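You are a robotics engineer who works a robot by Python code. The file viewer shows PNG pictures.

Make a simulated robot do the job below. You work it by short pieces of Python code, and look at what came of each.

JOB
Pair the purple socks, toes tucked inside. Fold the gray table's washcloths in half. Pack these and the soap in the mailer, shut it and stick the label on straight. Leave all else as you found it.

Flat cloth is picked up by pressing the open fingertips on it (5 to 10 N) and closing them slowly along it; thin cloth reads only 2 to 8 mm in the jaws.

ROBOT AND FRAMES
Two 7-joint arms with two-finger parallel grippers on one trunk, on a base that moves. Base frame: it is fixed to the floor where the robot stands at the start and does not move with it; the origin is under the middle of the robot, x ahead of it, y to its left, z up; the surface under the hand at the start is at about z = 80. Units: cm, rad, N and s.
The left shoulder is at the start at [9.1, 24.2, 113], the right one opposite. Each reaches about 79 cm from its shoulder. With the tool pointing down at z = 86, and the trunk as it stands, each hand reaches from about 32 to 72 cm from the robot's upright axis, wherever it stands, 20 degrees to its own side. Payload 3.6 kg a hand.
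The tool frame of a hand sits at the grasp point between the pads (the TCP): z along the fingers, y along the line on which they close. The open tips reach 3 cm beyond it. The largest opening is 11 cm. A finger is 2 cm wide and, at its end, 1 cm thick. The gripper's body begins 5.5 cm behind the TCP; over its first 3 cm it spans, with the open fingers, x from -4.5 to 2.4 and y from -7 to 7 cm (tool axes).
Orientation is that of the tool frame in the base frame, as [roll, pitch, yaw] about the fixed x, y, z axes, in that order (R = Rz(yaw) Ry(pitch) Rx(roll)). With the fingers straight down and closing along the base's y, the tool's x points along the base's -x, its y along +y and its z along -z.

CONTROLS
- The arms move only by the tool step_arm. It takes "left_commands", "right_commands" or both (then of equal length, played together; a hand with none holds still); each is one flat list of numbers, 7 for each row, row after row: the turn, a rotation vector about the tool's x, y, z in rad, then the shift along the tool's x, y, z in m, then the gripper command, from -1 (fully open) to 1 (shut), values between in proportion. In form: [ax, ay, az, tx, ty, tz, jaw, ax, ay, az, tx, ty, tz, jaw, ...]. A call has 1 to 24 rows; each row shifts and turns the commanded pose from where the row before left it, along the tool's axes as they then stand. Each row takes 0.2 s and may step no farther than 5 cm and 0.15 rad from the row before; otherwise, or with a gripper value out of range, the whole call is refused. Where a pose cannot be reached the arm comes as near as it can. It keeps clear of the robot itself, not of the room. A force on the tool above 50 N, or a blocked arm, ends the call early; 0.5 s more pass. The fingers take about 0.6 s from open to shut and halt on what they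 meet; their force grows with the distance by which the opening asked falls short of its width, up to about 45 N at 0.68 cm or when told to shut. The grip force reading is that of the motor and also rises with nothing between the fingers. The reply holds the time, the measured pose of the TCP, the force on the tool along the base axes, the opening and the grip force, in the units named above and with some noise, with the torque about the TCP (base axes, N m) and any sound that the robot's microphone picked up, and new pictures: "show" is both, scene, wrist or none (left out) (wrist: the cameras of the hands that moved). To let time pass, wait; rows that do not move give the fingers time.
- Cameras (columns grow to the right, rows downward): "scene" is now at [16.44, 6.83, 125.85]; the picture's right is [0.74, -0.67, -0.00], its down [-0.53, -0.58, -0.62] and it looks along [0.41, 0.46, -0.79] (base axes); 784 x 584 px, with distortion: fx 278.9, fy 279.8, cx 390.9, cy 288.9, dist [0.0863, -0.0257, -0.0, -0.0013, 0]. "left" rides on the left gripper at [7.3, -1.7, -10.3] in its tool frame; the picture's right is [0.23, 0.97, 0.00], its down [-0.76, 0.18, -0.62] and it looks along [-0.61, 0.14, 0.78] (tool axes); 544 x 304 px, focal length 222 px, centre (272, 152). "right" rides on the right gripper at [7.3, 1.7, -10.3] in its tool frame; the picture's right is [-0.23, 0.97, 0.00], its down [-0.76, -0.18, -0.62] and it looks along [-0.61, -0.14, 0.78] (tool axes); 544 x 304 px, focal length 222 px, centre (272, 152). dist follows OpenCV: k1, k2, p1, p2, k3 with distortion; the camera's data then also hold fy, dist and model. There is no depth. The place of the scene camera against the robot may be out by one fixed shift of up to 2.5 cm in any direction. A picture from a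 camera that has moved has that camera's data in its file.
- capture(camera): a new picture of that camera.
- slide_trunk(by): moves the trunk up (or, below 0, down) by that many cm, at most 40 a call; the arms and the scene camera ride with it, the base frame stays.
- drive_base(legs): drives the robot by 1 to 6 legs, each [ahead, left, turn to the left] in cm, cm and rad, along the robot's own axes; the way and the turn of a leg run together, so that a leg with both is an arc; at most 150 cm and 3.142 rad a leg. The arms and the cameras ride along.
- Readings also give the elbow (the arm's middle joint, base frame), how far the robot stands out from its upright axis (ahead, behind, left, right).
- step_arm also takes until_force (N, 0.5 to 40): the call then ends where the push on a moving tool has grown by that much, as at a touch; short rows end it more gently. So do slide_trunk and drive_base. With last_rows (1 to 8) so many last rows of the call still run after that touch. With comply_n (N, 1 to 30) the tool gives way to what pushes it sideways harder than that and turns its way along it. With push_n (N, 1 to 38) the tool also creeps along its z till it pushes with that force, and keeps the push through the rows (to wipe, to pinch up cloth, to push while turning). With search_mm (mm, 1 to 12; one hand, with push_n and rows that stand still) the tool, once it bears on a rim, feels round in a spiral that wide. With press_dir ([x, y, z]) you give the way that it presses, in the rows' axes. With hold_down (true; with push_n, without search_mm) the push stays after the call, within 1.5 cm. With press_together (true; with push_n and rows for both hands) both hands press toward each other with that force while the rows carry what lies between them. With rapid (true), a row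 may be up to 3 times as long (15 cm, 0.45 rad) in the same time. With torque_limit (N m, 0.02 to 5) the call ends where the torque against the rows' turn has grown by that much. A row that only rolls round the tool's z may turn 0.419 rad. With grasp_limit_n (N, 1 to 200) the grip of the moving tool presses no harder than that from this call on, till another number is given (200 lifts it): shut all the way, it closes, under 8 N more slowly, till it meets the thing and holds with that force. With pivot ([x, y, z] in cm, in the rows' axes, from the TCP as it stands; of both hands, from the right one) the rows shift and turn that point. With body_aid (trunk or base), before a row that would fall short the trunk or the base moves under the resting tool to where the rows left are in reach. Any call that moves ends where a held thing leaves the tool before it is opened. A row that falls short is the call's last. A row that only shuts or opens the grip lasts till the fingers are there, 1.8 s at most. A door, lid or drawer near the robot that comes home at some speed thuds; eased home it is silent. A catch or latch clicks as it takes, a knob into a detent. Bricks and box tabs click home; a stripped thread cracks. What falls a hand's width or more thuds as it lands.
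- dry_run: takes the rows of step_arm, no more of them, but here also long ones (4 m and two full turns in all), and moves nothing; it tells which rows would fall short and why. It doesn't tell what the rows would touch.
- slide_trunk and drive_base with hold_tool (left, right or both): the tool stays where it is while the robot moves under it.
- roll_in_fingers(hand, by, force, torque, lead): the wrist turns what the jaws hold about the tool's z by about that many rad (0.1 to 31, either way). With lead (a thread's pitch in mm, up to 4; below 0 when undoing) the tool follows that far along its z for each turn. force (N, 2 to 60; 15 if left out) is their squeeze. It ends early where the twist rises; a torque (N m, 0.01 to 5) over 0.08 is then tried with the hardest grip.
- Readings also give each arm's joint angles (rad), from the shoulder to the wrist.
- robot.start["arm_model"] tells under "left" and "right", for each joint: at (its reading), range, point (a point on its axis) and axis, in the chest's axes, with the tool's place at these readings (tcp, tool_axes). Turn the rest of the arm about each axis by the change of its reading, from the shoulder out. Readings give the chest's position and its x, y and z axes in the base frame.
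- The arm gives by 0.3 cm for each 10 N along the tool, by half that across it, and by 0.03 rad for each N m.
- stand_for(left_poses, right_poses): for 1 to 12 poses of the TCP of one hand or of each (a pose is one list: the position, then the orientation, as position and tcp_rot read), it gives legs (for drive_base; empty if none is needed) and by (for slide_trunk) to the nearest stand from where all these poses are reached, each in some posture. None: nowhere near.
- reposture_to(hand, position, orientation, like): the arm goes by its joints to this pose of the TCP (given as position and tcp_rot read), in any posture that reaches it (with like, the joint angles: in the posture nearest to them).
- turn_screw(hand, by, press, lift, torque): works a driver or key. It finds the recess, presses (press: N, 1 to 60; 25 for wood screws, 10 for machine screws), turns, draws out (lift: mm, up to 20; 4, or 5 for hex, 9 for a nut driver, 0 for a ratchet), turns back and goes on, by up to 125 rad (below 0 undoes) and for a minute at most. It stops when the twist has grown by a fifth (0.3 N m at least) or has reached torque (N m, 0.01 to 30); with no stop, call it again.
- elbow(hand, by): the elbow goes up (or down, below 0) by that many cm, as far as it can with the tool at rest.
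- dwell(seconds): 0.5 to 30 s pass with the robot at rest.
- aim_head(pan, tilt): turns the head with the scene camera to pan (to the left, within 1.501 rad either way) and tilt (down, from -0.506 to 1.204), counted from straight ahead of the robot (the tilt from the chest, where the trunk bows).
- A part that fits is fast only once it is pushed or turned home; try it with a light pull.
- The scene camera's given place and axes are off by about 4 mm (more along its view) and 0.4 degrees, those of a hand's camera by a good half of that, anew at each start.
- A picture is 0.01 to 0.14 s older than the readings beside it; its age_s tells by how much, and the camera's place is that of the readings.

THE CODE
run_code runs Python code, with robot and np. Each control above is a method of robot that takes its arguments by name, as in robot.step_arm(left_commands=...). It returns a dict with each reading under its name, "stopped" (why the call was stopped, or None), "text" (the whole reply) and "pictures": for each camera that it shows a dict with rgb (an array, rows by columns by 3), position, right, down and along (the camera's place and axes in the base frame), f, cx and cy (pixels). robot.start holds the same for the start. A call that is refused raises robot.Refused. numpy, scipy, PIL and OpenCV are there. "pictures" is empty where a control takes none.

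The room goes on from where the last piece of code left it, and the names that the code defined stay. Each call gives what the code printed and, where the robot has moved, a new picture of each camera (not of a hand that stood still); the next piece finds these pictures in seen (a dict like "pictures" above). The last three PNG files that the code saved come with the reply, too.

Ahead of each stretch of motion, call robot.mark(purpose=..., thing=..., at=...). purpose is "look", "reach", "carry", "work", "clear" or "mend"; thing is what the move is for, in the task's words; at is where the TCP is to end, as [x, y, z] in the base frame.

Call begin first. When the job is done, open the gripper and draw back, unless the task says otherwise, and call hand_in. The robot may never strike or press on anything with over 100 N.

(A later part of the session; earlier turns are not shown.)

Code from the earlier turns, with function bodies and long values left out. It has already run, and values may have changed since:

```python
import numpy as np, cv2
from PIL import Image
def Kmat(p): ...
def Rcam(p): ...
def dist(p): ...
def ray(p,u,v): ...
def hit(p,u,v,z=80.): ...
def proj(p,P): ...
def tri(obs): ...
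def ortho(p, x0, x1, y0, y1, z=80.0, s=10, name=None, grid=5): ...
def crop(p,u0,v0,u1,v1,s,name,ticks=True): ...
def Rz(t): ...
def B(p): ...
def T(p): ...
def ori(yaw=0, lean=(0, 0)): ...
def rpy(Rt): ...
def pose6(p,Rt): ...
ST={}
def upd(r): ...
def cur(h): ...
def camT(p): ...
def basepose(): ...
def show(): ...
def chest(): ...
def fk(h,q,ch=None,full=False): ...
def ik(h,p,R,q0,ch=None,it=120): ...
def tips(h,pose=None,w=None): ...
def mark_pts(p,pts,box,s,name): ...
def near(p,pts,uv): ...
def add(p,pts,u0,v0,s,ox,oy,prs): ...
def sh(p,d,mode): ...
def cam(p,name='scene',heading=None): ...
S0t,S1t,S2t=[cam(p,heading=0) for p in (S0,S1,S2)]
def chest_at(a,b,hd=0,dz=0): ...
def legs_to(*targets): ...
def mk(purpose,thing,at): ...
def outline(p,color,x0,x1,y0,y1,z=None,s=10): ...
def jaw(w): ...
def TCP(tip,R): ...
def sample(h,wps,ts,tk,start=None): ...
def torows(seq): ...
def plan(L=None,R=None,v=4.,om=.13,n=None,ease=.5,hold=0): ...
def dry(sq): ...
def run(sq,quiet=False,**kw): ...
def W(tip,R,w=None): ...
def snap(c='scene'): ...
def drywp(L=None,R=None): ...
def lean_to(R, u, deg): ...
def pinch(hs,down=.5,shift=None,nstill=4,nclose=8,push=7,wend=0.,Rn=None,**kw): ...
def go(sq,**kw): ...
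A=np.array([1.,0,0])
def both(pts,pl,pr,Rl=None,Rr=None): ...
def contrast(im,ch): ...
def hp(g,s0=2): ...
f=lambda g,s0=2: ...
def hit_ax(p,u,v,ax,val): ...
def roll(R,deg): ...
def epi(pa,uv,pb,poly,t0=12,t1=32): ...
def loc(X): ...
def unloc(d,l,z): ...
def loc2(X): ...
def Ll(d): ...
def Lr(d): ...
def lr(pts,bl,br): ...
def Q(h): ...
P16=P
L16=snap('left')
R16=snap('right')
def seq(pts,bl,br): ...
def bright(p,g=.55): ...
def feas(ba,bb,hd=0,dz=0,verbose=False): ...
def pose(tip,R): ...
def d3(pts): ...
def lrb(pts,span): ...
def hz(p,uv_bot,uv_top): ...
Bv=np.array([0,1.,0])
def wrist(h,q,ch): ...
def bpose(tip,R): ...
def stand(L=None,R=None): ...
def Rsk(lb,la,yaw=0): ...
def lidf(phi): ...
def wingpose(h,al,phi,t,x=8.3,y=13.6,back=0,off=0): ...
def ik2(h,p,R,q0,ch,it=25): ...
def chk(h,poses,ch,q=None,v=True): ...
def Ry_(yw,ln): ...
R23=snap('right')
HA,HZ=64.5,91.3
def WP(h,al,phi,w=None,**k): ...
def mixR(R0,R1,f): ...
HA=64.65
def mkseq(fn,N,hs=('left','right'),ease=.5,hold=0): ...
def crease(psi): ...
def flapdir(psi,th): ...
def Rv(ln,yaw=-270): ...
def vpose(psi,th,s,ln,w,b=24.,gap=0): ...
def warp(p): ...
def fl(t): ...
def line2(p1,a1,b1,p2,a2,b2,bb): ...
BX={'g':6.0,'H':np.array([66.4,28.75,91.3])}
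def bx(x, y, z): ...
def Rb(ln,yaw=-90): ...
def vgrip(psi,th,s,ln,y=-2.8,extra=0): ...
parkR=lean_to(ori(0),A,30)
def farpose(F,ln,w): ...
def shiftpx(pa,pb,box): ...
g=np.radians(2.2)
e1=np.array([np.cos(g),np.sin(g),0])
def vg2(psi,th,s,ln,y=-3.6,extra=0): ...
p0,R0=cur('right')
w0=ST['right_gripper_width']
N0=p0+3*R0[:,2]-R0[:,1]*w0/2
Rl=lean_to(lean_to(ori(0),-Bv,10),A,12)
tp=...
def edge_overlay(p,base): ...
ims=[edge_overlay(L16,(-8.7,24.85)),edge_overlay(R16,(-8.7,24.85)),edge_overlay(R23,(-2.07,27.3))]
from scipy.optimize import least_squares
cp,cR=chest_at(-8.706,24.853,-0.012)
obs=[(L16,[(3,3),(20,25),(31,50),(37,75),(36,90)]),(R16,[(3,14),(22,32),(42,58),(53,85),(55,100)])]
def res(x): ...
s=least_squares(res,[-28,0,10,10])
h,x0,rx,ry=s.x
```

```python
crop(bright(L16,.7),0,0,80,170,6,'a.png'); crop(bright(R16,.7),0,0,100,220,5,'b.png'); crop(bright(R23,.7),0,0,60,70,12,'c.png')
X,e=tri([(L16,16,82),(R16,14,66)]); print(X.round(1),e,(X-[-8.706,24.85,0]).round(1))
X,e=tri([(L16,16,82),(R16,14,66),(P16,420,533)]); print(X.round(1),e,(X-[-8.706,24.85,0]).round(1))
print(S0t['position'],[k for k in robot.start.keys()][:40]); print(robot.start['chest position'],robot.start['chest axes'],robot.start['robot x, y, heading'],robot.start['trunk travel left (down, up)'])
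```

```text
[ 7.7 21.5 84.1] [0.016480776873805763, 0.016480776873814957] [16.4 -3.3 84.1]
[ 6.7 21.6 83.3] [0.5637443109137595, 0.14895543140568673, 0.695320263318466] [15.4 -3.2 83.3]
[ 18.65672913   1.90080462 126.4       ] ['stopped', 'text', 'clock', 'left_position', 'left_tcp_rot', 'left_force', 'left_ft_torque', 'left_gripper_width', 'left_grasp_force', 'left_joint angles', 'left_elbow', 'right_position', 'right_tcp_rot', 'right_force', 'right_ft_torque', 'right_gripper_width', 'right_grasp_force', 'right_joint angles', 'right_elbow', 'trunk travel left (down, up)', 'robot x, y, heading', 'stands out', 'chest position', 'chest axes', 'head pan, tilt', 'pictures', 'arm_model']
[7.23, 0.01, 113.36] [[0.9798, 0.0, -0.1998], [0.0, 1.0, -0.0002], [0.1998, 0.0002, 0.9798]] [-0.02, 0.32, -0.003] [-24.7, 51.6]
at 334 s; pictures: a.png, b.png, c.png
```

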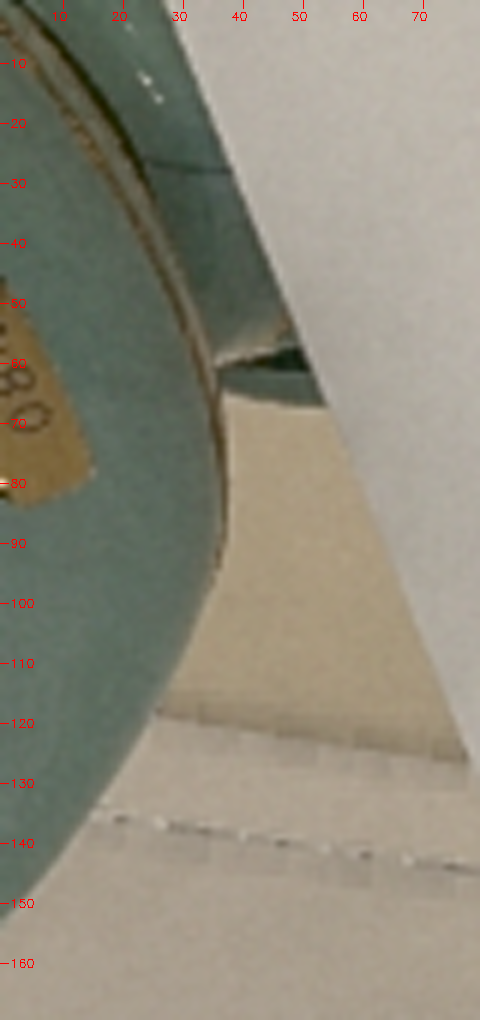

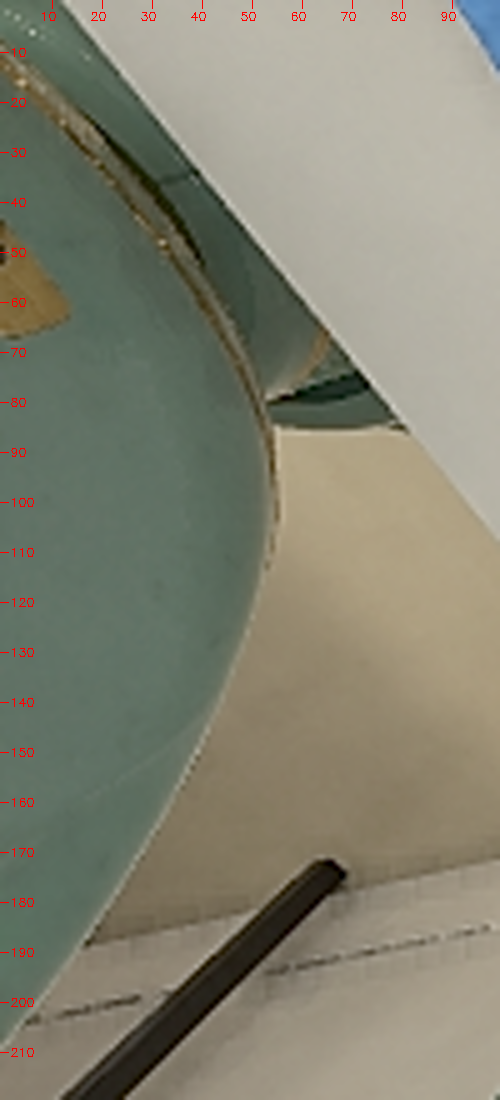

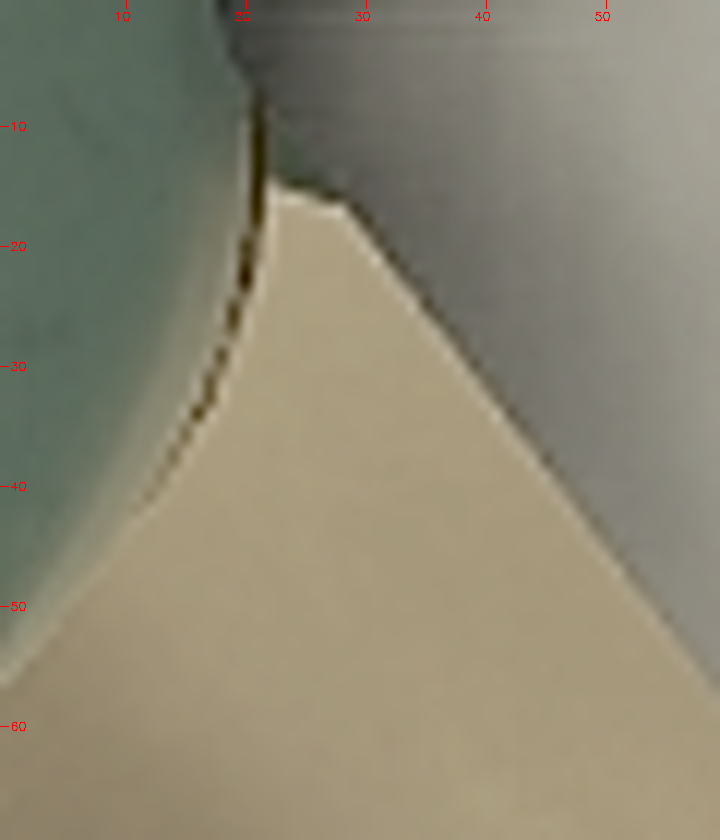

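```python
for st in [(-4,26,-.3),(-3.5,27,-.3),(-4,28,-.35)]:
    ch=chest_at(*st); print(st)
    chk('left',[((50,55,100),parkR),((66,38,103),lean_to(ori(0),A,20)),((71.5,28,96),Rl),((71.5,28,89.8),Rl),((66,28,89.8),Rl)],ch)
    H0=BX['H'].copy(); l=[(p0+3*R0[:,2],R0),tp(vg2(25,90,4,45,extra=1))]; BX['H']=H0-4.3*A; l+=[tp(vg2(31,112,4.5,45)),tp(vg2(17,108,4.5,45))]; BX['H']=H0
    chk('right',l,ch)
```

```text
(-4, 26, -0.3)
   left [ 50  55 100] e 0.0 0.0 q [ 2.15  1.69 -1.68  2.32  1.85 -1.78  1.48] marg 0.19 3 d 29.3 el [ 20.  76. 112.]
   left [ 66  38 103] e 0.0 0.0 q [ 2.02  0.82 -1.61  1.46  2.03 -1.84  1.51] marg 0.84 4 d 48.6 el [ 40.  59. 119.]
   left [71.5 28.  96. ] e 0.0 0.0 q [ 1.8   0.45 -1.45  0.84  2.02 -1.7   1.19] marg 0.8 3 d 57.2 el [ 43.  48. 114.]
   left [71.5 28.  89.8] e 0.0 0.0 q [ 1.67  0.45 -1.41  0.85  1.9  -1.58  1.14] marg 0.82 3 d 57.1 el [ 43.  48. 111.]
   left [66.  28.  89.8] e 0.0 0.0 q [ 1.67  0.63 -1.46  1.27  1.88 -1.59  1.4 ] marg 0.98 4 d 51.7 el [ 42.  53. 111.]
   right [50.5 24.2 97.4] e 0.0 0.0 q [ 2.24 -0.18 -2.07  1.81 -2.7   1.29  0.1 ] marg 0.16 4 d 41.8 el [ 26.  -0. 125.]
   right [51.5 24.1 98.2] e 0.0 0.0 q [ 2.17 -0.13 -1.92  1.64 -2.4   1.29 -0.25] marg 0.27 1 d 45.2 el [ 27.  -2. 124.]
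   right [48.9 24.2 98.8] e 0.0 0.0 q [ 2.21 -0.12 -1.9   1.75 -2.42  1.34 -0.2 ] marg 0.29 1 d 43.0 el [ 26.  -2. 125.]
   right [47.9 24.1 94.4] e 0.0 0.0 q [ 2.14 -0.14 -1.97  1.79 -2.53  1.34 -0.09] marg 0.26 1 d 42.2 el [ 27.  -2. 123.]
(-3.5, 27, -0.3)
   left [ 50  55 100] e 0.0 0.0 q [ 2.15  1.67 -1.69  2.35  1.85 -1.79  1.53] marg 0.16 3 d 28.5 el [ 21.  77. 113.]
   left [ 66  38 103] e 0.0 0.0 q [ 2.03  0.81 -1.62  1.48  2.03 -1.85  1.55] marg 0.83 4 d 48.3 el [ 40.  60. 119.]
   left [71.5 28.  96. ] e 0.0 0.0 q [ 1.8   0.44 -1.45  0.86  2.01 -1.7   1.22] marg 0.83 3 d 56.9 el [ 44.  49. 114.]
   left [71.5 28.  89.8] e 0.0 0.0 q [ 1.67  0.44 -1.42  0.87  1.9  -1.58  1.17] marg 0.84 3 d 56.8 el [ 43.  49. 111.]
   left [66.  28.  89.8] e 0.0 0.0 q [ 1.67  0.61 -1.46  1.28  1.88 -1.59  1.43] marg 0.99 4 d 51.6 el [ 43.  54. 111.]
   right [50.5 24.2 97.4] e 0.0 0.0 q [ 2.26 -0.16 -2.08  1.85 -2.71  1.29  0.13] marg 0.15 4 d 40.8 el [ 27.  -0. 126.]
   right [51.5 24.1 98.2] e 0.0 0.0 q [ 2.19 -0.1  -1.93  1.69 -2.4   1.28 -0.23] marg 0.3 1 d 44.2 el [ 27.  -2. 125.]
   right [48.9 24.2 98.8] e 0.0 0.0 q [ 2.22 -0.09 -1.91  1.8  -2.43  1.34 -0.18] marg 0.31 1 d 42.0 el [ 27.  -2. 126.]
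   right [47.9 24.1 94.4] e 0.0 0.0 q [ 2.15 -0.12 -1.98  1.83 -2.54  1.34 -0.07] marg 0.28 1 d 41.3 el [ 27.  -2. 123.]
(-4, 28, -0.35)
   left [ 50  55 100] e 0.0 0.0 q [ 2.16  1.73 -1.68  2.37  1.87 -1.83  1.55] marg 0.14 3 d 28.0 el [ 22.  77. 112.]
   left [ 66  38 103] e 0.0 0.0 q [ 2.03  0.86 -1.62  1.5   2.03 -1.87  1.57] marg 0.83 4 d 47.8 el [ 41.  60. 119.]
   left [71.5 28.  96. ] e 0.0 0.0 q [ 1.8   0.5  -1.45  0.9   2.01 -1.7   1.25] marg 0.85 4 d 56.5 el [ 44.  49. 114.]
   left [71.5 28.  89.8] e 0.0 0.0 q [ 1.67  0.51 -1.42  0.91  1.89 -1.58  1.2 ] marg 0.88 3 d 56.4 el [ 44.  49. 111.]
   left [66.  28.  89.8] e 0.0 0.0 q [ 1.67  0.67 -1.46  1.31  1.87 -1.59  1.45] marg 0.99 4 d 51.1 el [ 43.  54. 111.]
   right [50.5 24.2 97.4] e 0.0 0.0 q [ 2.23 -0.17 -2.06  1.8  -2.71  1.25  0.09] marg 0.15 4 d 41.8 el [ 25.  -0. 125.]
   right [51.5 24.1 98.2] e 0.0 0.0 q [ 2.16 -0.13 -1.92  1.64 -2.39  1.25 -0.28] marg 0.27 1 d 45.3 el [ 25.  -2. 124.]
   right [48.9 24.2 98.8] e 0.0 0.0 q [ 2.2  -0.11 -1.9   1.75 -2.42  1.31 -0.23] marg 0.29 1 d 43.0 el [ 25.  -2. 125.]
   right [47.9 24.1 94.4] e 0.0 0.0 q [ 2.13 -0.14 -1.97  1.78 -2.53  1.31 -0.12] marg 0.27 1 d 42.3 el [ 26.  -2. 123.]
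at 334 s; pictures: none, as the robot has not moved
```

```python
mk('mend','mailer lid',[70.9,28.5,92.7])
r=upd(robot.drive_base(legs=legs_to((-4,26,-.3)),hold_tool='both')); show()
P=cam(r['pictures']['scene']); P26=P
print((cur('right')[0]-p0).round(2))
```

```text
left p [ 48.66  54.63 102.41] z [ 0.5  -0.02 -0.87] y [ 0.02  1.   -0.01] F [ 0.1 -0.  -0.1] w 0.0 g 10.5 q [ 2.23  1.68 -1.78  2.32  1.84 -1.77  1.47] el [ 21.  76. 112.]
right p [48.02 23.64 99.03] z [ 0.83  0.04 -0.55] y [0.55 0.04 0.84] F [-0.6  0.2  1.4] w 3.54 g 0.2 q [ 2.13 -0.12 -1.98  1.81 -2.79  1.4  -0.04] el [ 27.  -2. 123.]
base [-4.322 25.844 -0.305] chest [  2.6  23.9 113.4] clock 336.8 stopped None
[ 0.03 -0.36 -0.04]
at 337 s; pictures: scene, right, left
```

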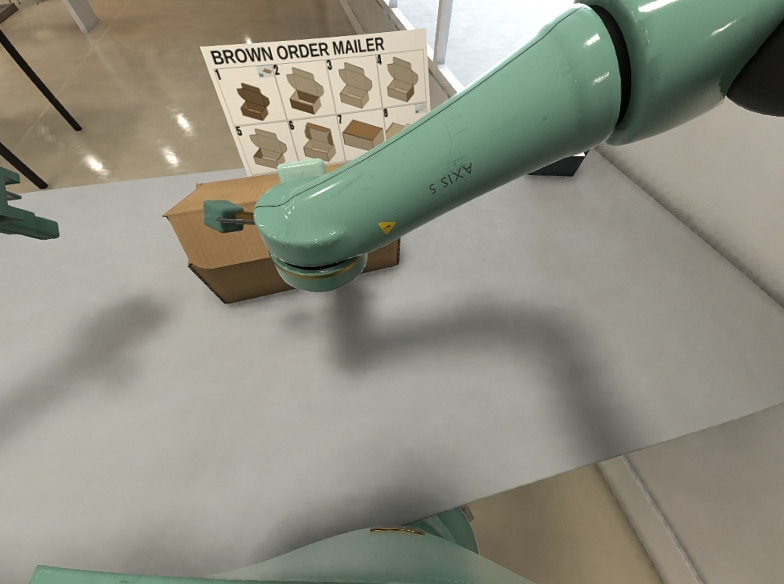

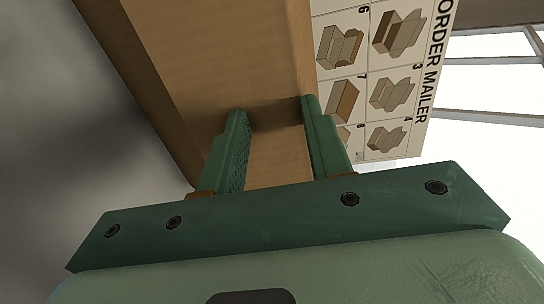

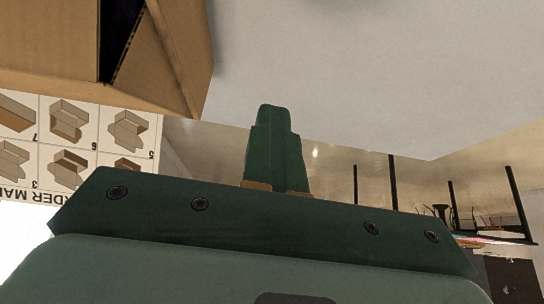

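```python
Rl=lean_to(lean_to(ori(1),-Bv,7),A,12)
mk('mend','mailer',TCP(np.array([71.4,28,94.5]),Rl))
go(plan(L=[W(np.array([60,44,102.5]),lean_to(ori(0),A,22),2.5),W(np.array([69,31.5,99.5]),lean_to(lean_to(ori(1),-Bv,5),A,14),4),W(np.array([71.3,28,94.5]),Rl,4)],v=3.6),show='both')
L=snap('left'); crop(bright(L,.8),100,0,450,220,4,'a.png')
```

```text
left tip [71.24 27.97 94.46] err [-0.06 -0.04 -0.04] 0.006 F [ 0.3 -0.2  0.3] w 4.11 g 0.1 el [ 43.  47. 115.]
  rows 11 t 339.5 stopped None ["left joints allow a turn about the tool's z of: [4.189, -1.92]"]
at 340 s; pictures: scene, left, a.png
```

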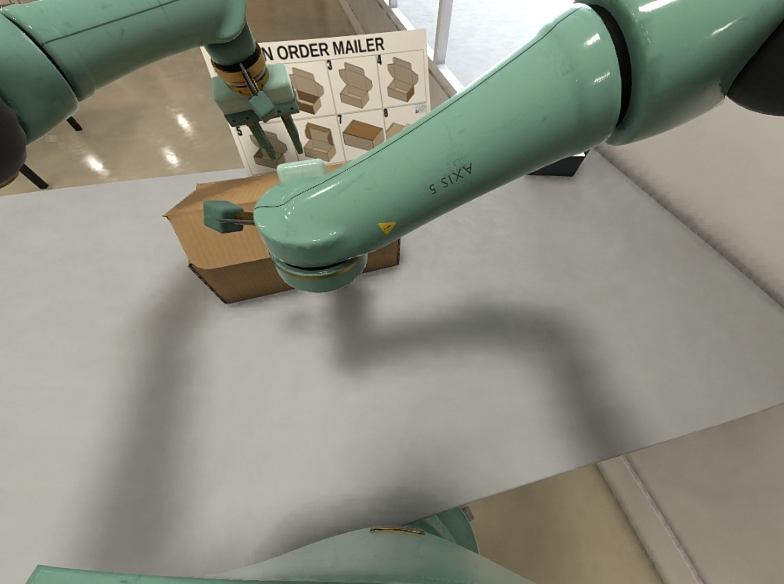

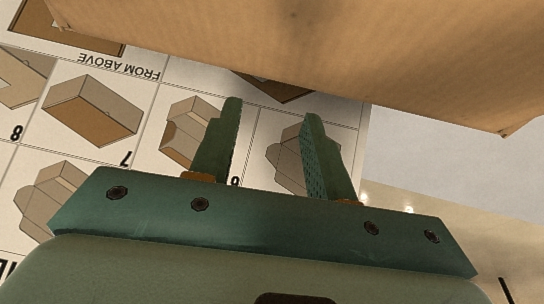

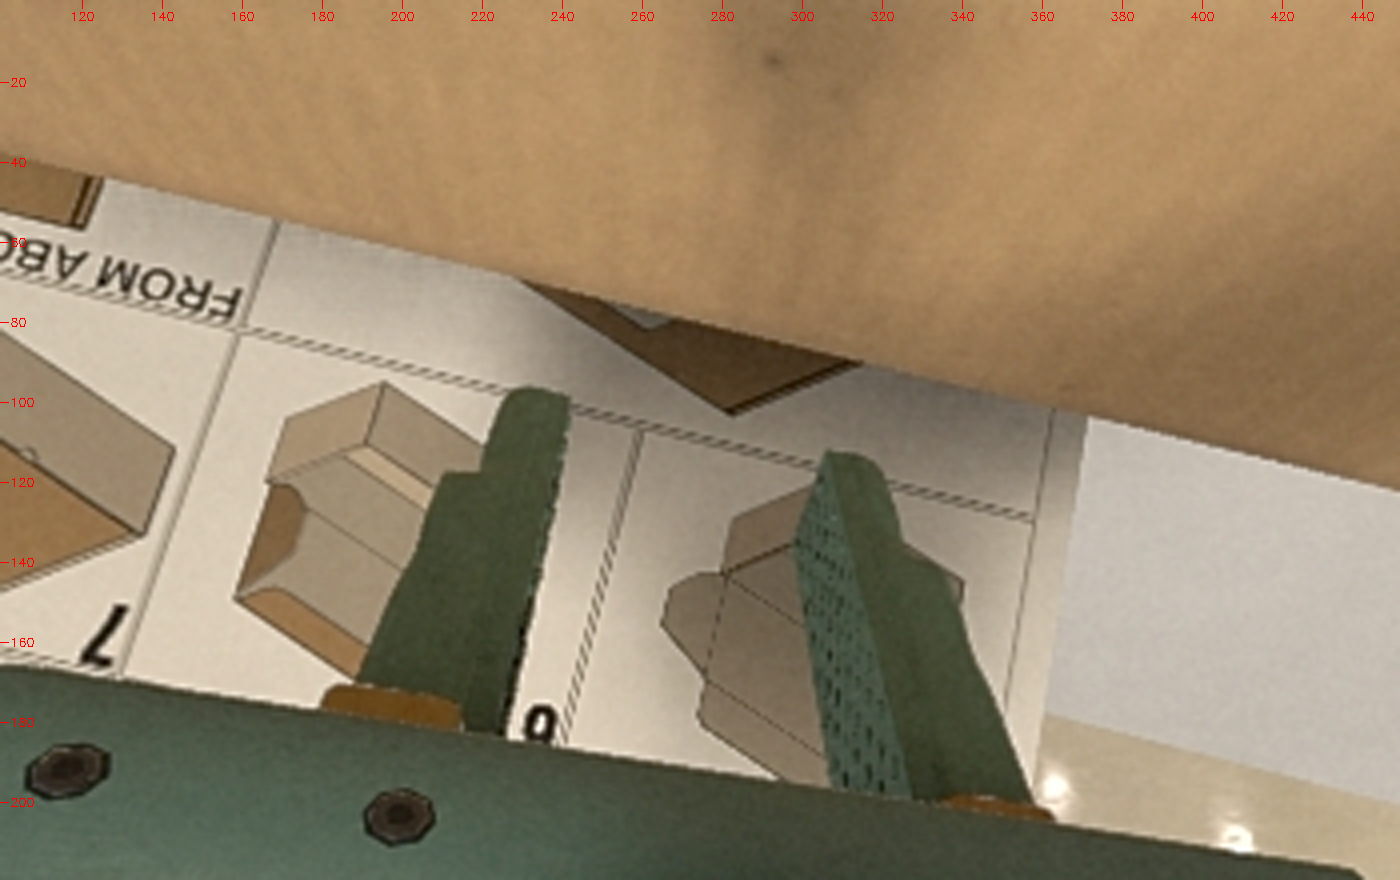

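```python
for uv in [(125,44),(230,69.5),(371,103.5),(503,136)]: print(hit(L,*uv,91.45).round(2))
print(BX['H'])
p0,R0=cur('right'); w0=ST['right_gripper_width']; N0=p0+3*R0[:,2]-R0[:,1]*w0/2; print(N0.round(2))
H0=BX['H'].copy()
for dx,a in [(0,(25,87,4.1,57)),(-.7,(27.5,94,4.2,53)),(-2,(30,103,4.3,49)),(-4.3,(31,113,4.5,45)),(-4.3,(17,108,4.5,45))]:
    BX['H']=H0+dx*A; p,R,w=vg2(*a); print(dx,a,(p+3*R[:,2]-R[:,1]*w/2).round(2),round(w,2),'flap tip',(bx(*(crease(a[0])-[HA,0,HZ]+7.9*flapdir(a[0],a[1])[0]))).round(1),'wall',round(48.9+dx,1))
BX['H']=H0
```

```text
[70.98 16.22 91.45]
[70.6  24.06 91.45]
[70.07 34.8  91.45]
[69.61 45.13 91.45]
[69.19492664 28.3850307  91.3       ]
[49.47 23.75 95.93]
0 (25, 87, 4.1, 57) [49.46 24.02 96.57] 3.87 flap tip [47.5 27.6 92.7] wall 48.9
-0.7 (27.5, 94, 4.2, 53) [49.38 24.05 97.01] 4.09 flap tip [47.8 27.6 93.2] wall 48.2
-2 (30, 103, 4.3, 49) [48.89 24.08 97.38] 4.24 flap tip [47.7 27.6 93.7] wall 46.9
-4.3 (31, 113, 4.5, 45) [47.37 24.11 97.17] 4.4 flap tip [46.8 27.7 93.7] wall 44.6
-4.3 (17, 108, 4.5, 45) [46.1  24.06 92.59] 5.1 flap tip [46.1 27.7 89.2] wall 44.6
at 340 s; pictures: none, as the robot has not moved
```

```python
P=snap('scene'); R_=snap('right')
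crop(bright(P,.7),150,160,420,315,5,'a.png')
print(hit(P,227,303,79.9).round(2),hit(P,398,264,79.9).round(2),hit(P,187.5,265.5,91.2).round(2),hit(P,196,186,91.4).round(2))
print(tri([(P,196,186),(L,503,137)]))
print(hit(R_,130,104,79.9).round(2))
crop(bright(R_,.8),40,0,340,200,4,'b.png')
```

```text
[49.23 43.88 79.9 ] [50.3 10.4 79.9] [49.18 44.23 91.2 ] [68.61 44.78 91.4 ]
(array([69.77164373, 45.40812978, 90.93681818]), [0.28428722283785846, 0.2842872228378601])
[48.9  23.89 79.9 ]
at 340 s; pictures: a.png, b.png
```

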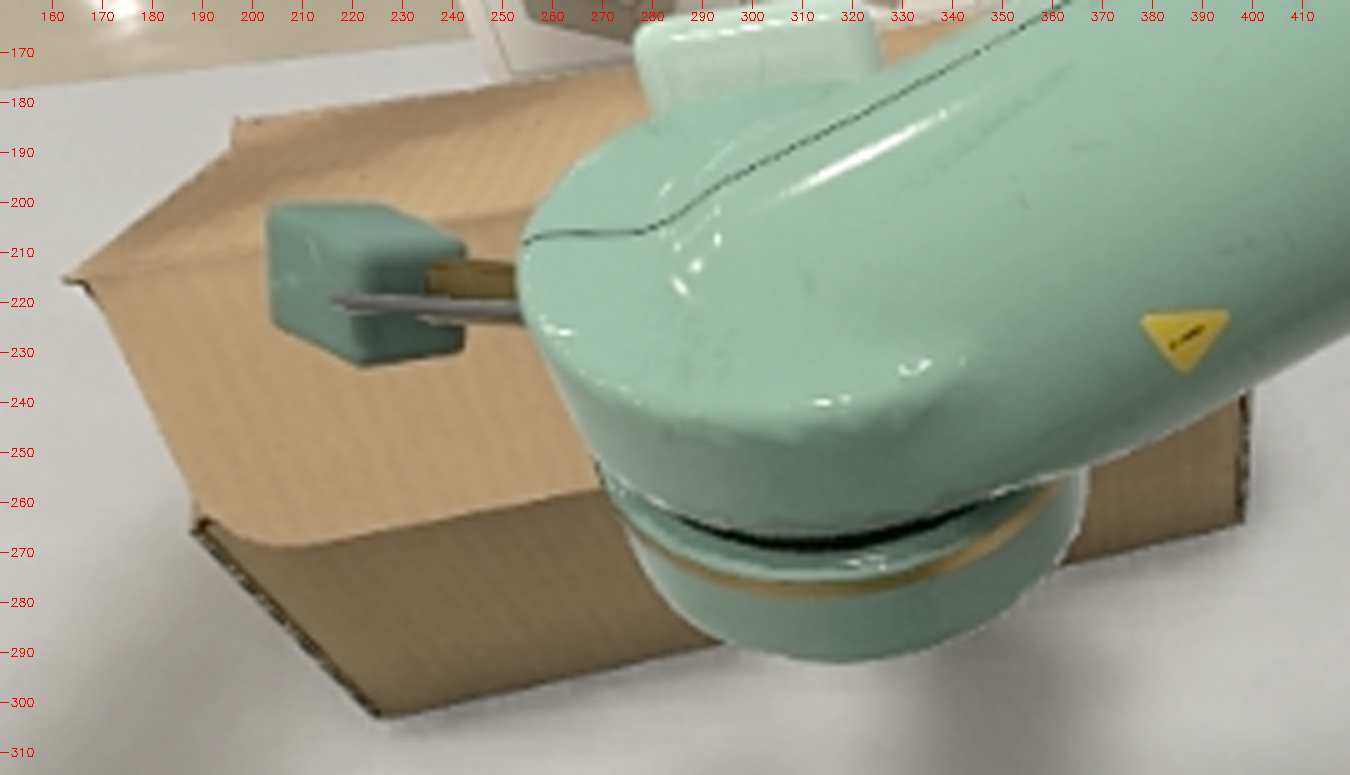

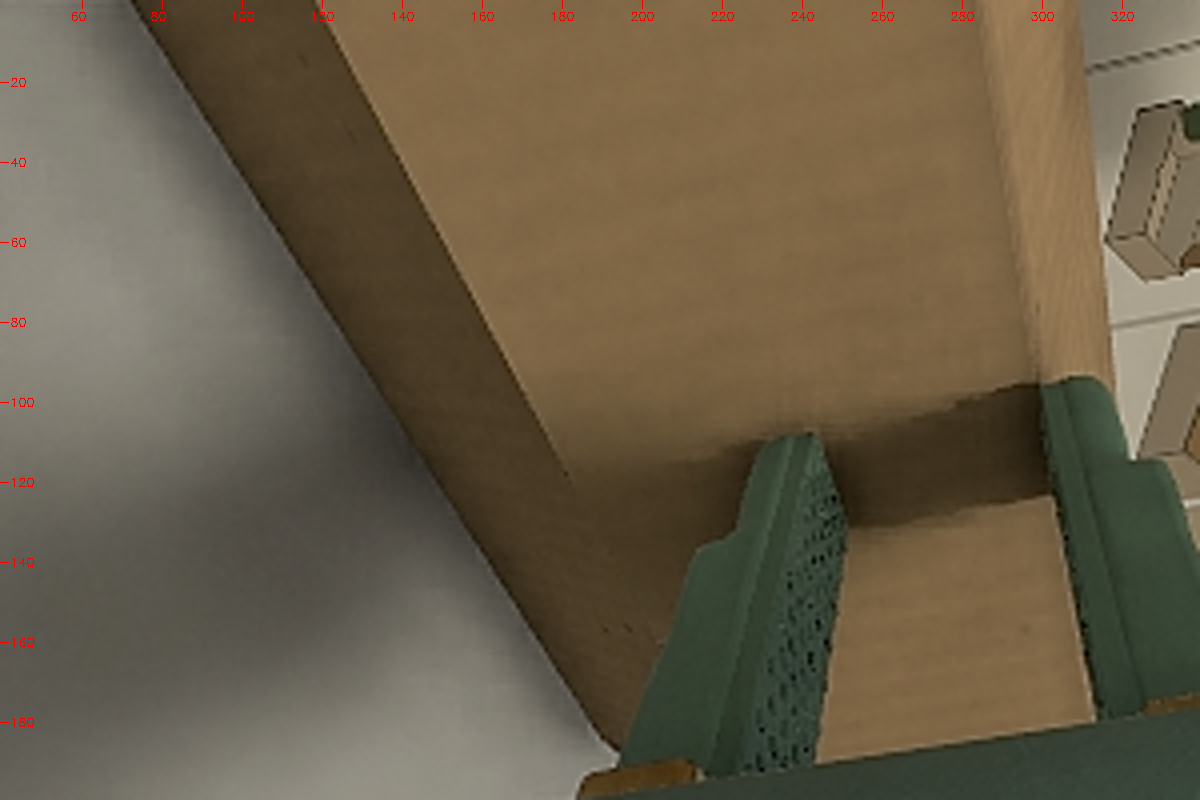

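```python
print('wall by right cam',hit(R_,140,104,79.9).round(2))
tipl=line2(P,(215,268.3),(268,257),R_,(119,0),(182,118),25); cr=line2(P,(170,214),(203,209.7),R_,(285,0),(312,178),25)
print('tip',tipl.round(2),'crease',cr.round(2),np.linalg.norm(tipl-cr))
# crease must lie 19.85 from the hinge
H=np.array([70.25,25,91.3])
for nm,(pp,uv) in dict(wrist=(R_,(299,95)),scene=(P,(203,209.7))).items():
    o=np.array(pp['position']); d=ray(pp,*uv); ts=np.linspace(5,80,3000); X=o+ts[:,None]*d
    Hx=70.1-(X[:,1]-28.1)*np.tan(np.radians(2.2)); rr=np.hypot(X[:,0]-Hx,X[:,2]-91.3); i=np.argmax(rr<20.0); print(nm,X[i].round(2),'psi',np.degrees(np.arctan2(X[i,2]-91.3,Hx[i]-X[i,0])).round(1))
print([hit(R_,150,58,z).round(1) for z in (91.5,92,92.5,93)],[hit(P,268,257,z).round(1) for z in (91.5,92,92.5,93)])
```

```text
wall by right cam [49.81 23.45 79.9 ]
tip [46.72 25.   92.99] crease [ 48.87  25.   100.66] 7.968793588213757
wrist [51.73 24.85 98.88] psi 22.3
scene [51.25 38.25 98.98] psi 22.6
[array([47.3, 28.7, 91.5]), array([47.1, 28.8, 92. ]), array([46.8, 28.9, 92.5]), array([46.5, 28.9, 93. ])] [array([47.8, 32.6, 91.5]), array([47.3, 32.5, 92. ]), array([46.8, 32.3, 92.5]), array([46.3, 32.1, 93. ])]
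at 340 s; pictures: none, as the robot has not moved
```

```python
H0=np.array([70.1,28.1,91.3])
def VG(dx,*a,**k):
    BX['H']=H0+dx*A; return vg2(*a,y=-4.2,**k)
def LH(dx,z=89.9): return W(np.array([71.7+dx,28,z]),Rl,4)
Rw=[VG(0,25,80,4.2,54,extra=.8),VG(0,27.5,83,4.4,51,extra=1.0),VG(-1.6,29.5,92,4.6,48,extra=1.0)]
for p,R,w in Rw: print((p+3*R[:,2]-R[:,1]*w/2).round(2),round(w,2))
sq=plan(L=[LH(.7,92),LH(.7),LH(-1.6)],R=Rw,v=1.0,n=9,hold=1)
mk('mend','mailer tuck flap',Rw[-1][0])
go(sq,show='both')
P=snap('scene'); R_=snap('right'); crop(bright(P,.7),150,160,420,315,5,'a.png'); crop(bright(R_,.8),40,0,380,200,4,'b.png')
```

```text
[49.96 23.12 96.79] 4.68
[50.26 23.13 97.34] 5.17
[49.32 23.16 97.38] 5.55
  left tip [70.33 28.02 89.94] err [0.22 0.03 0.04] 0.005 F [4.9 0.  0.2] w 4.11 g 0.0 el [ 43.  49. 114.]
  right tip [51.15 23.2  99.45] err [-0.01 -0.04  0.02] 0.007 F [-2.5 -0.3  1.2] w 5.49 g 0.0 el [ 26.  -3. 124.]
  rows 10 t 341.8 stopped None ["left joints allow a turn about the tool's z of: [4.189, -2.094]", "right joints allow a turn about the tool's z of: [3.491, -3.316]"]
at 342 s; pictures: scene, right, left, a.png, b.png
```

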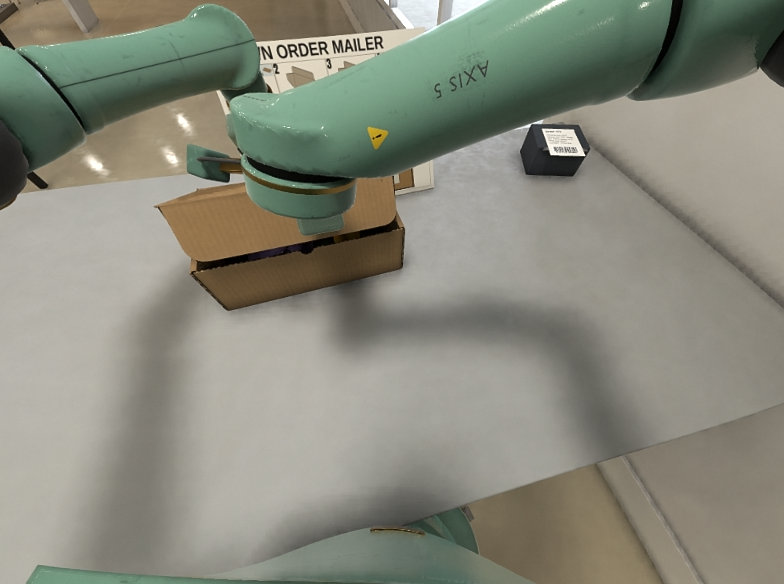

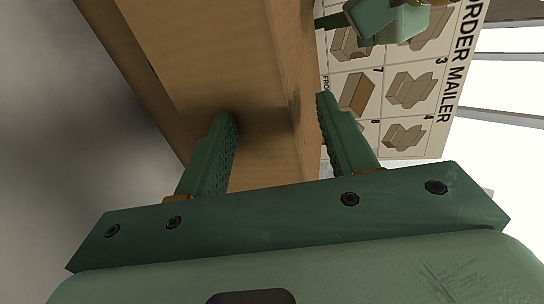

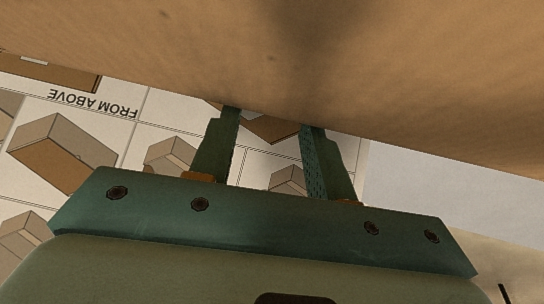

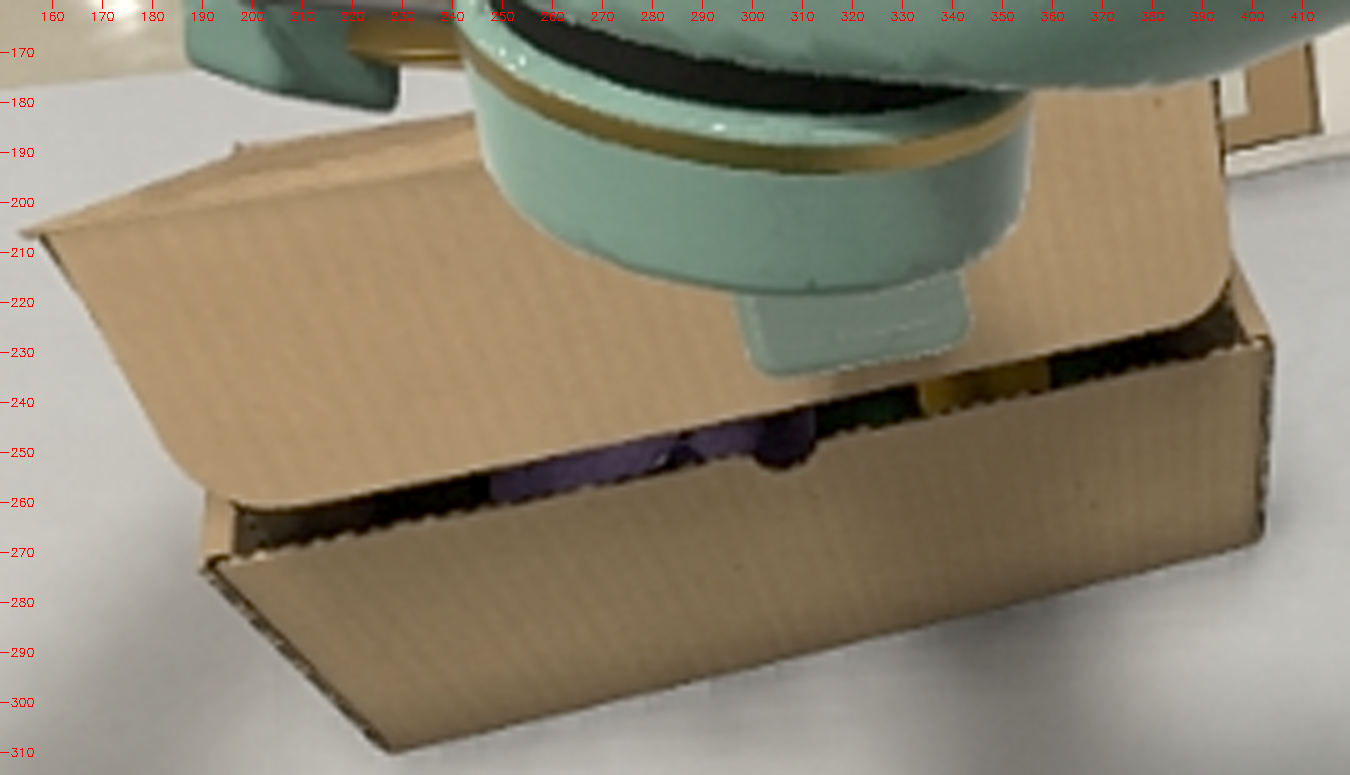

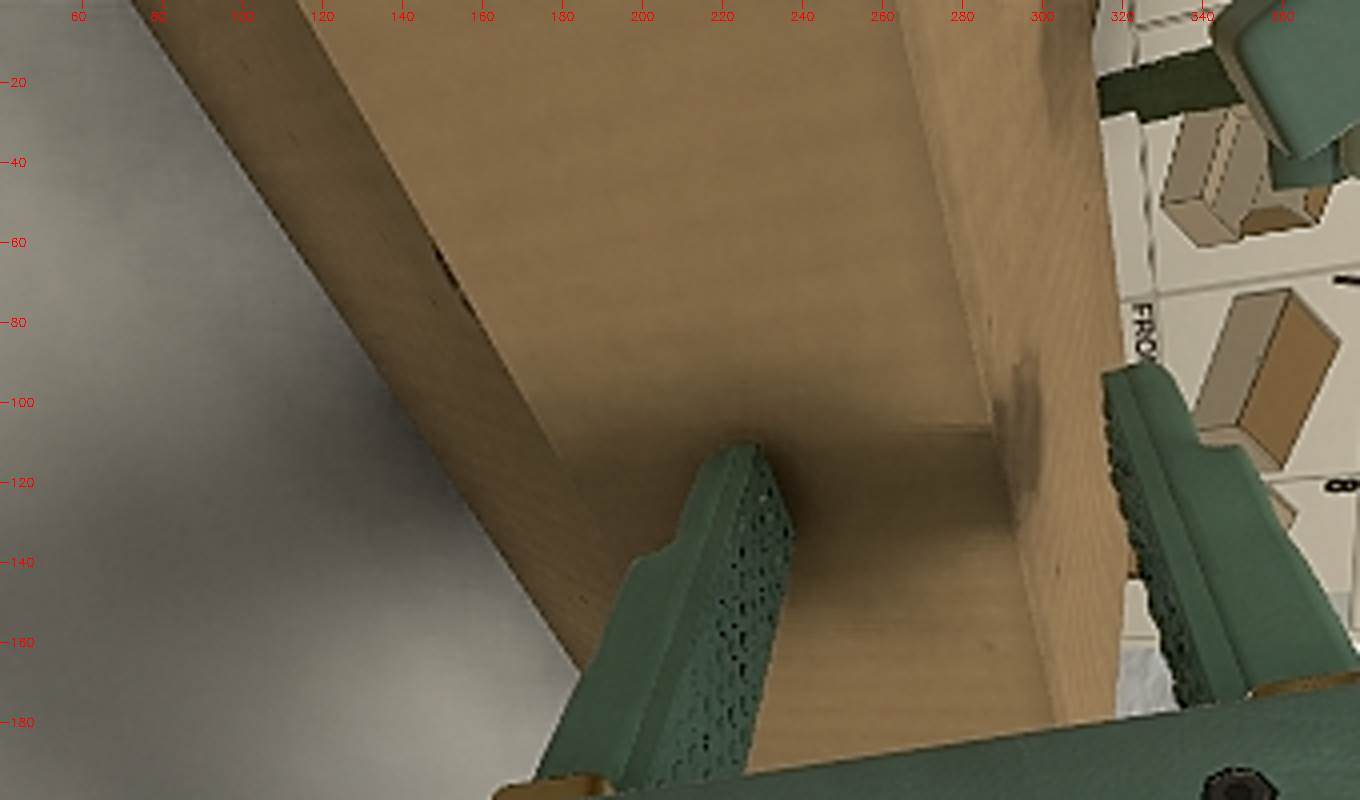

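```python
FLb=hit(P,228,310,79.9); FRb=hit(P,402,267.5,79.9); print(FLb.round(2),FRb.round(2),np.degrees(np.arctan2(FRb[0]-FLb[0],FLb[1]-FRb[1])))
def crease_from(pp,uv,H):
    o=np.array(pp['position']); d=ray(pp,*uv); ts=np.linspace(5,80,3000); X=o+ts[:,None]*d
    Hx=H[0]-(X[:,1]-H[1])*np.tan(np.radians(BX['g'])); rr=np.hypot(X[:,0]-Hx,X[:,2]-91.3); i=np.argmax(rr<20.0); return X[i].round(2),np.degrees(np.arctan2(X[i,2]-91.3,Hx[i]-X[i,0])).round(1)
Hn=H0-1.2*A
print(crease_from(R_,(287,100),Hn),crease_from(P,(190,201),Hn))
print('tip',line2(P,(215,260.5),(375,226),R_,(114,0),(180,113),25).round(2))
p0,R0=cur('right'); w0=ST['right_gripper_width']; print((p0+3*R0[:,2]-R0[:,1]*w0/2).round(2))
```

```text
[47.63 43.6  79.9 ] [49.2   9.84 79.9 ] 2.6661262444992517
(array([ 51.44,  24.45, 100.78]), np.float64(28.3)) (array([ 50.89,  38.76, 100.78]), np.float64(28.3))
tip [47.41 25.   93.87]
[49.3  23.13 97.42]
at 342 s; pictures: none, as the robot has not moved
```

```python
BX['g']=2.5
Rw=[VG(-2.9,29.5,100,4.3,47,extra=.8),VG(-4.8,29,114,4.3,45,extra=.3)]
for p,R,w in Rw: print((p+3*R[:,2]-R[:,1]*w/2).round(2),round(w,2))
sq=plan(L=[LH(-3.35),LH(-5.3)],R=Rw,v=1.0,n=7,hold=1)
mk('work','mailer tuck flap',Rw[-1][0])
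go(sq,show='both')
P=snap('scene'); R_=snap('right'); crop(bright(P,.7),150,170,430,340,5,'a.png'); crop(bright(R_,.8),40,0,380,200,4,'b.png')
```

```text
[48.69 23.09 97.3 ] 5.11
[47.72 23.13 96.71] 4.56
  left tip [66.52 28.09 90.07] err [0.1  0.11 0.17] 0.013 F [8.7 0.8 3.6] w 4.11 g 0.1 el [ 42.  52. 114.]
  right tip [49.31 23.2  98.4 ] err [-0.02  0.    0.08] 0.004 F [-3.9 -0.   3.2] w 4.45 g 2.8 el [ 26.  -4. 124.]
  rows 8 t 343.7 stopped None ["left joints allow a turn about the tool's z of: [4.363, -1.92]", "right joints allow a turn about the tool's z of: [3.491, -3.316]"]
at 344 s; pictures: scene, right, left, a.png, b.png
```

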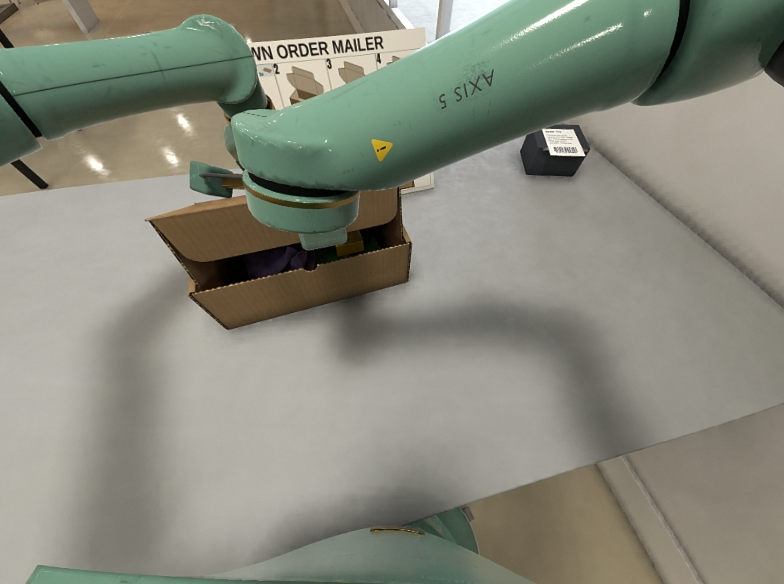

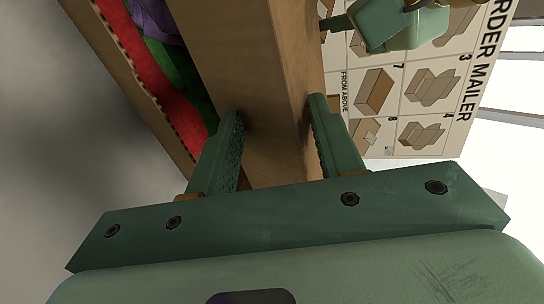

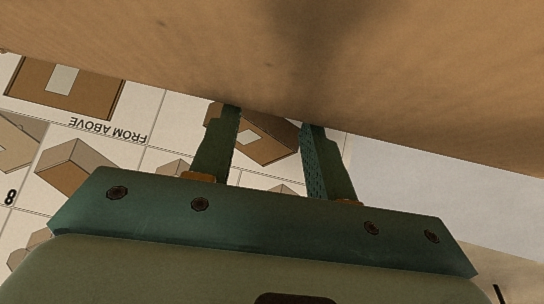

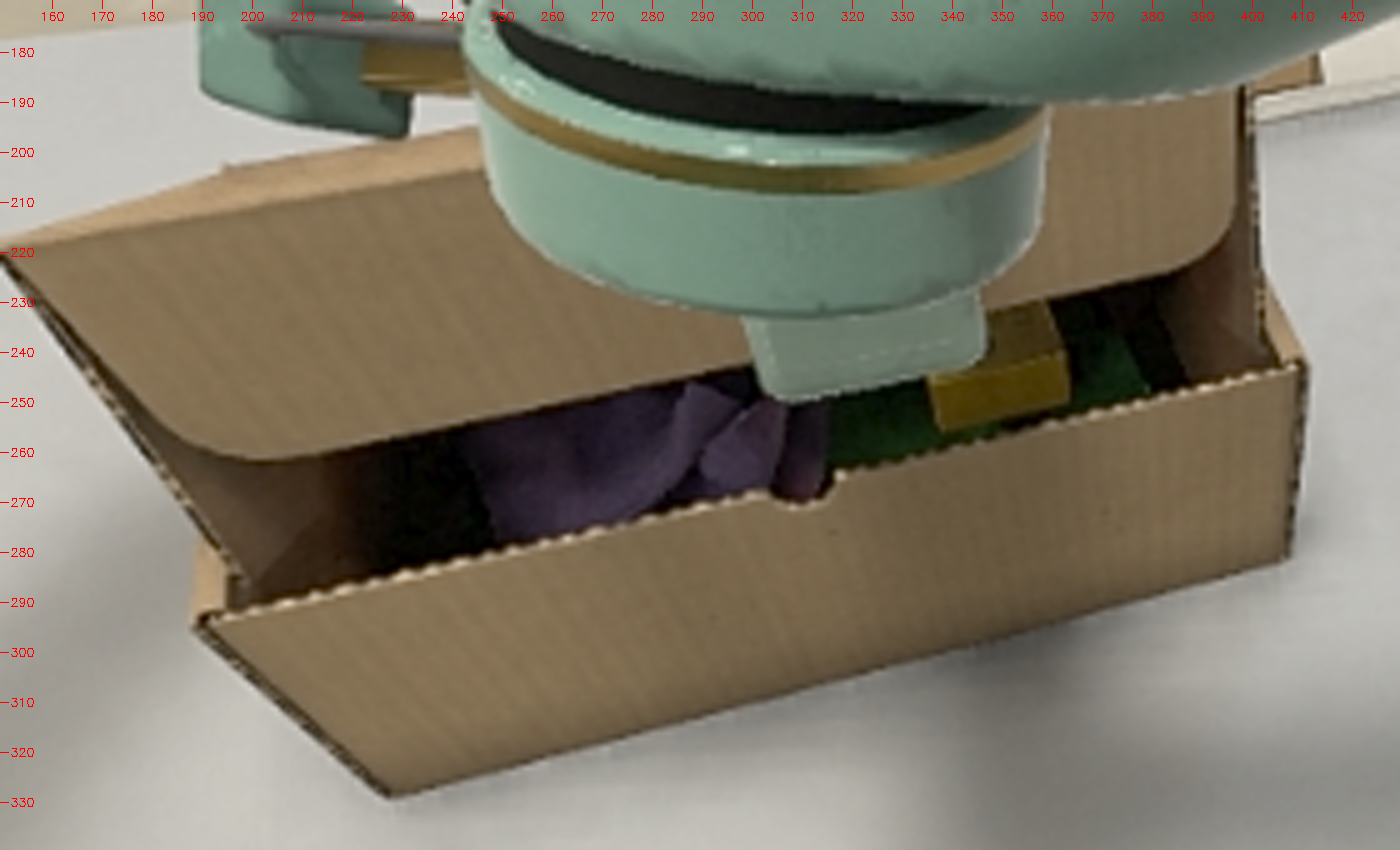

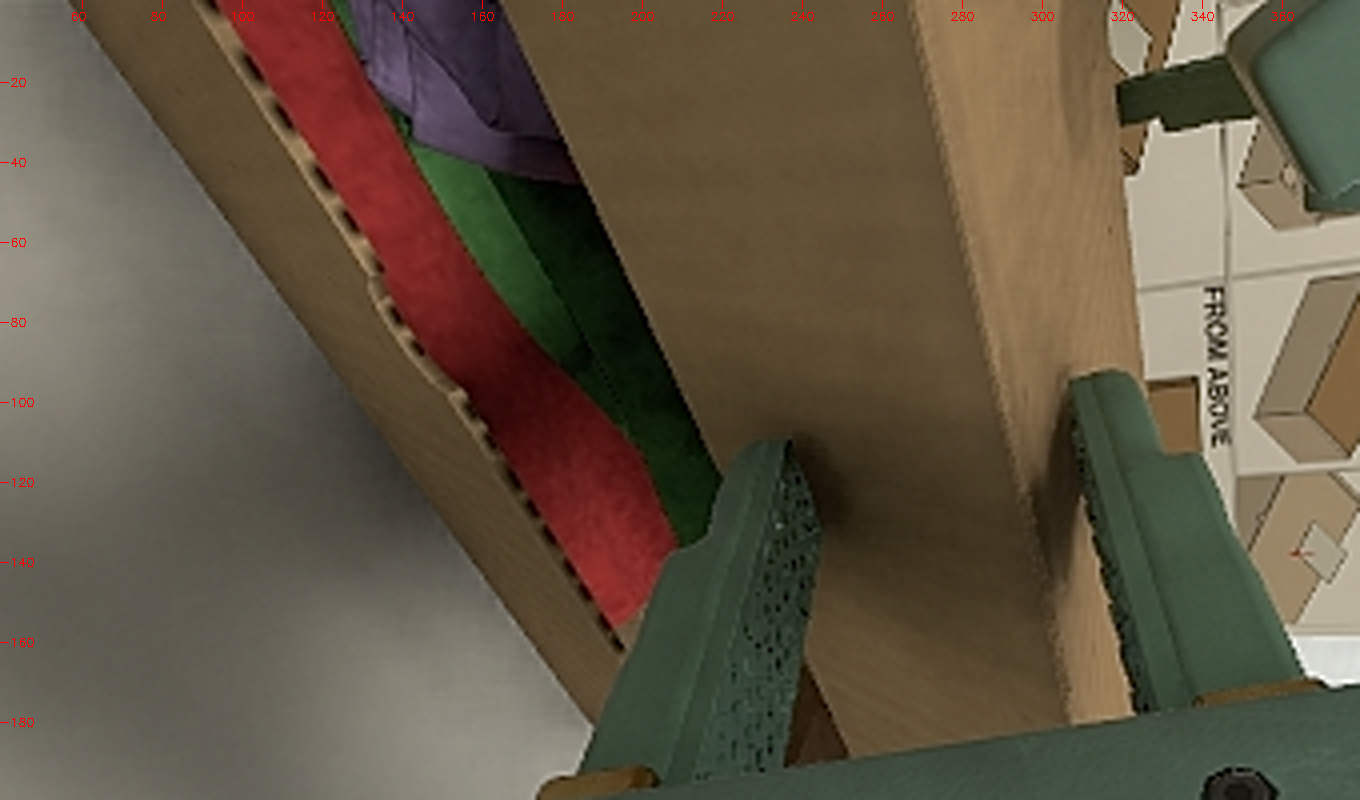

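```python
FLb=hit(P,227.7,329.3,79.9); FRb=hit(P,407.5,281,79.9); gg=np.degrees(np.arctan2(FRb[0]-FLb[0],FLb[1]-FRb[1])); print(FLb.round(2),FRb.round(2),gg)
print('tip',line2(P,(205,261),(380,224),R_,(166,0),(218,117),25).round(2))
BX['g']=2.8
def dn(t): return VG(-4.8,29-12.3*t,114-4*t,4.3-.2*t,45,extra=.3*(1-t)+.1)
sq=mkseq(lambda h,t:dn(t),7,hs=('right',),hold=1)
p,R,w=sq['right'][-1]; print((p+3*R[:,2]-R[:,1]*w/2).round(2),round(w,2))
mk('work','mailer lid',p)
go(sq,show='both'); print('left F',T(ST['left_force']).round(1))
P=snap('scene'); R_=snap('right'); crop(bright(P,.7),150,170,430,340,5,'a.png'); crop(bright(R_,.8),40,0,380,200,4,'b.png')
```

```text
[43.55 43.43 79.9 ] [45.6   9.72 79.9 ] 3.480264299755042
tip [47.48 25.   94.03]
[46.71 22.99 92.87] 4.76
  right tip [48.38 23.08 94.61] err [-0.04  0.02  0.04] 0.01 F [-5.2  0.1  4. ] w 4.6 g 4.0 el [ 27.  -3. 122.]
  rows 8 t 345.7 stopped None ["right joints allow a turn about the tool's z of: [3.491, -3.316]"]
left F [7.9 0.7 3.4]
at 346 s; pictures: scene, right, a.png, b.png
```

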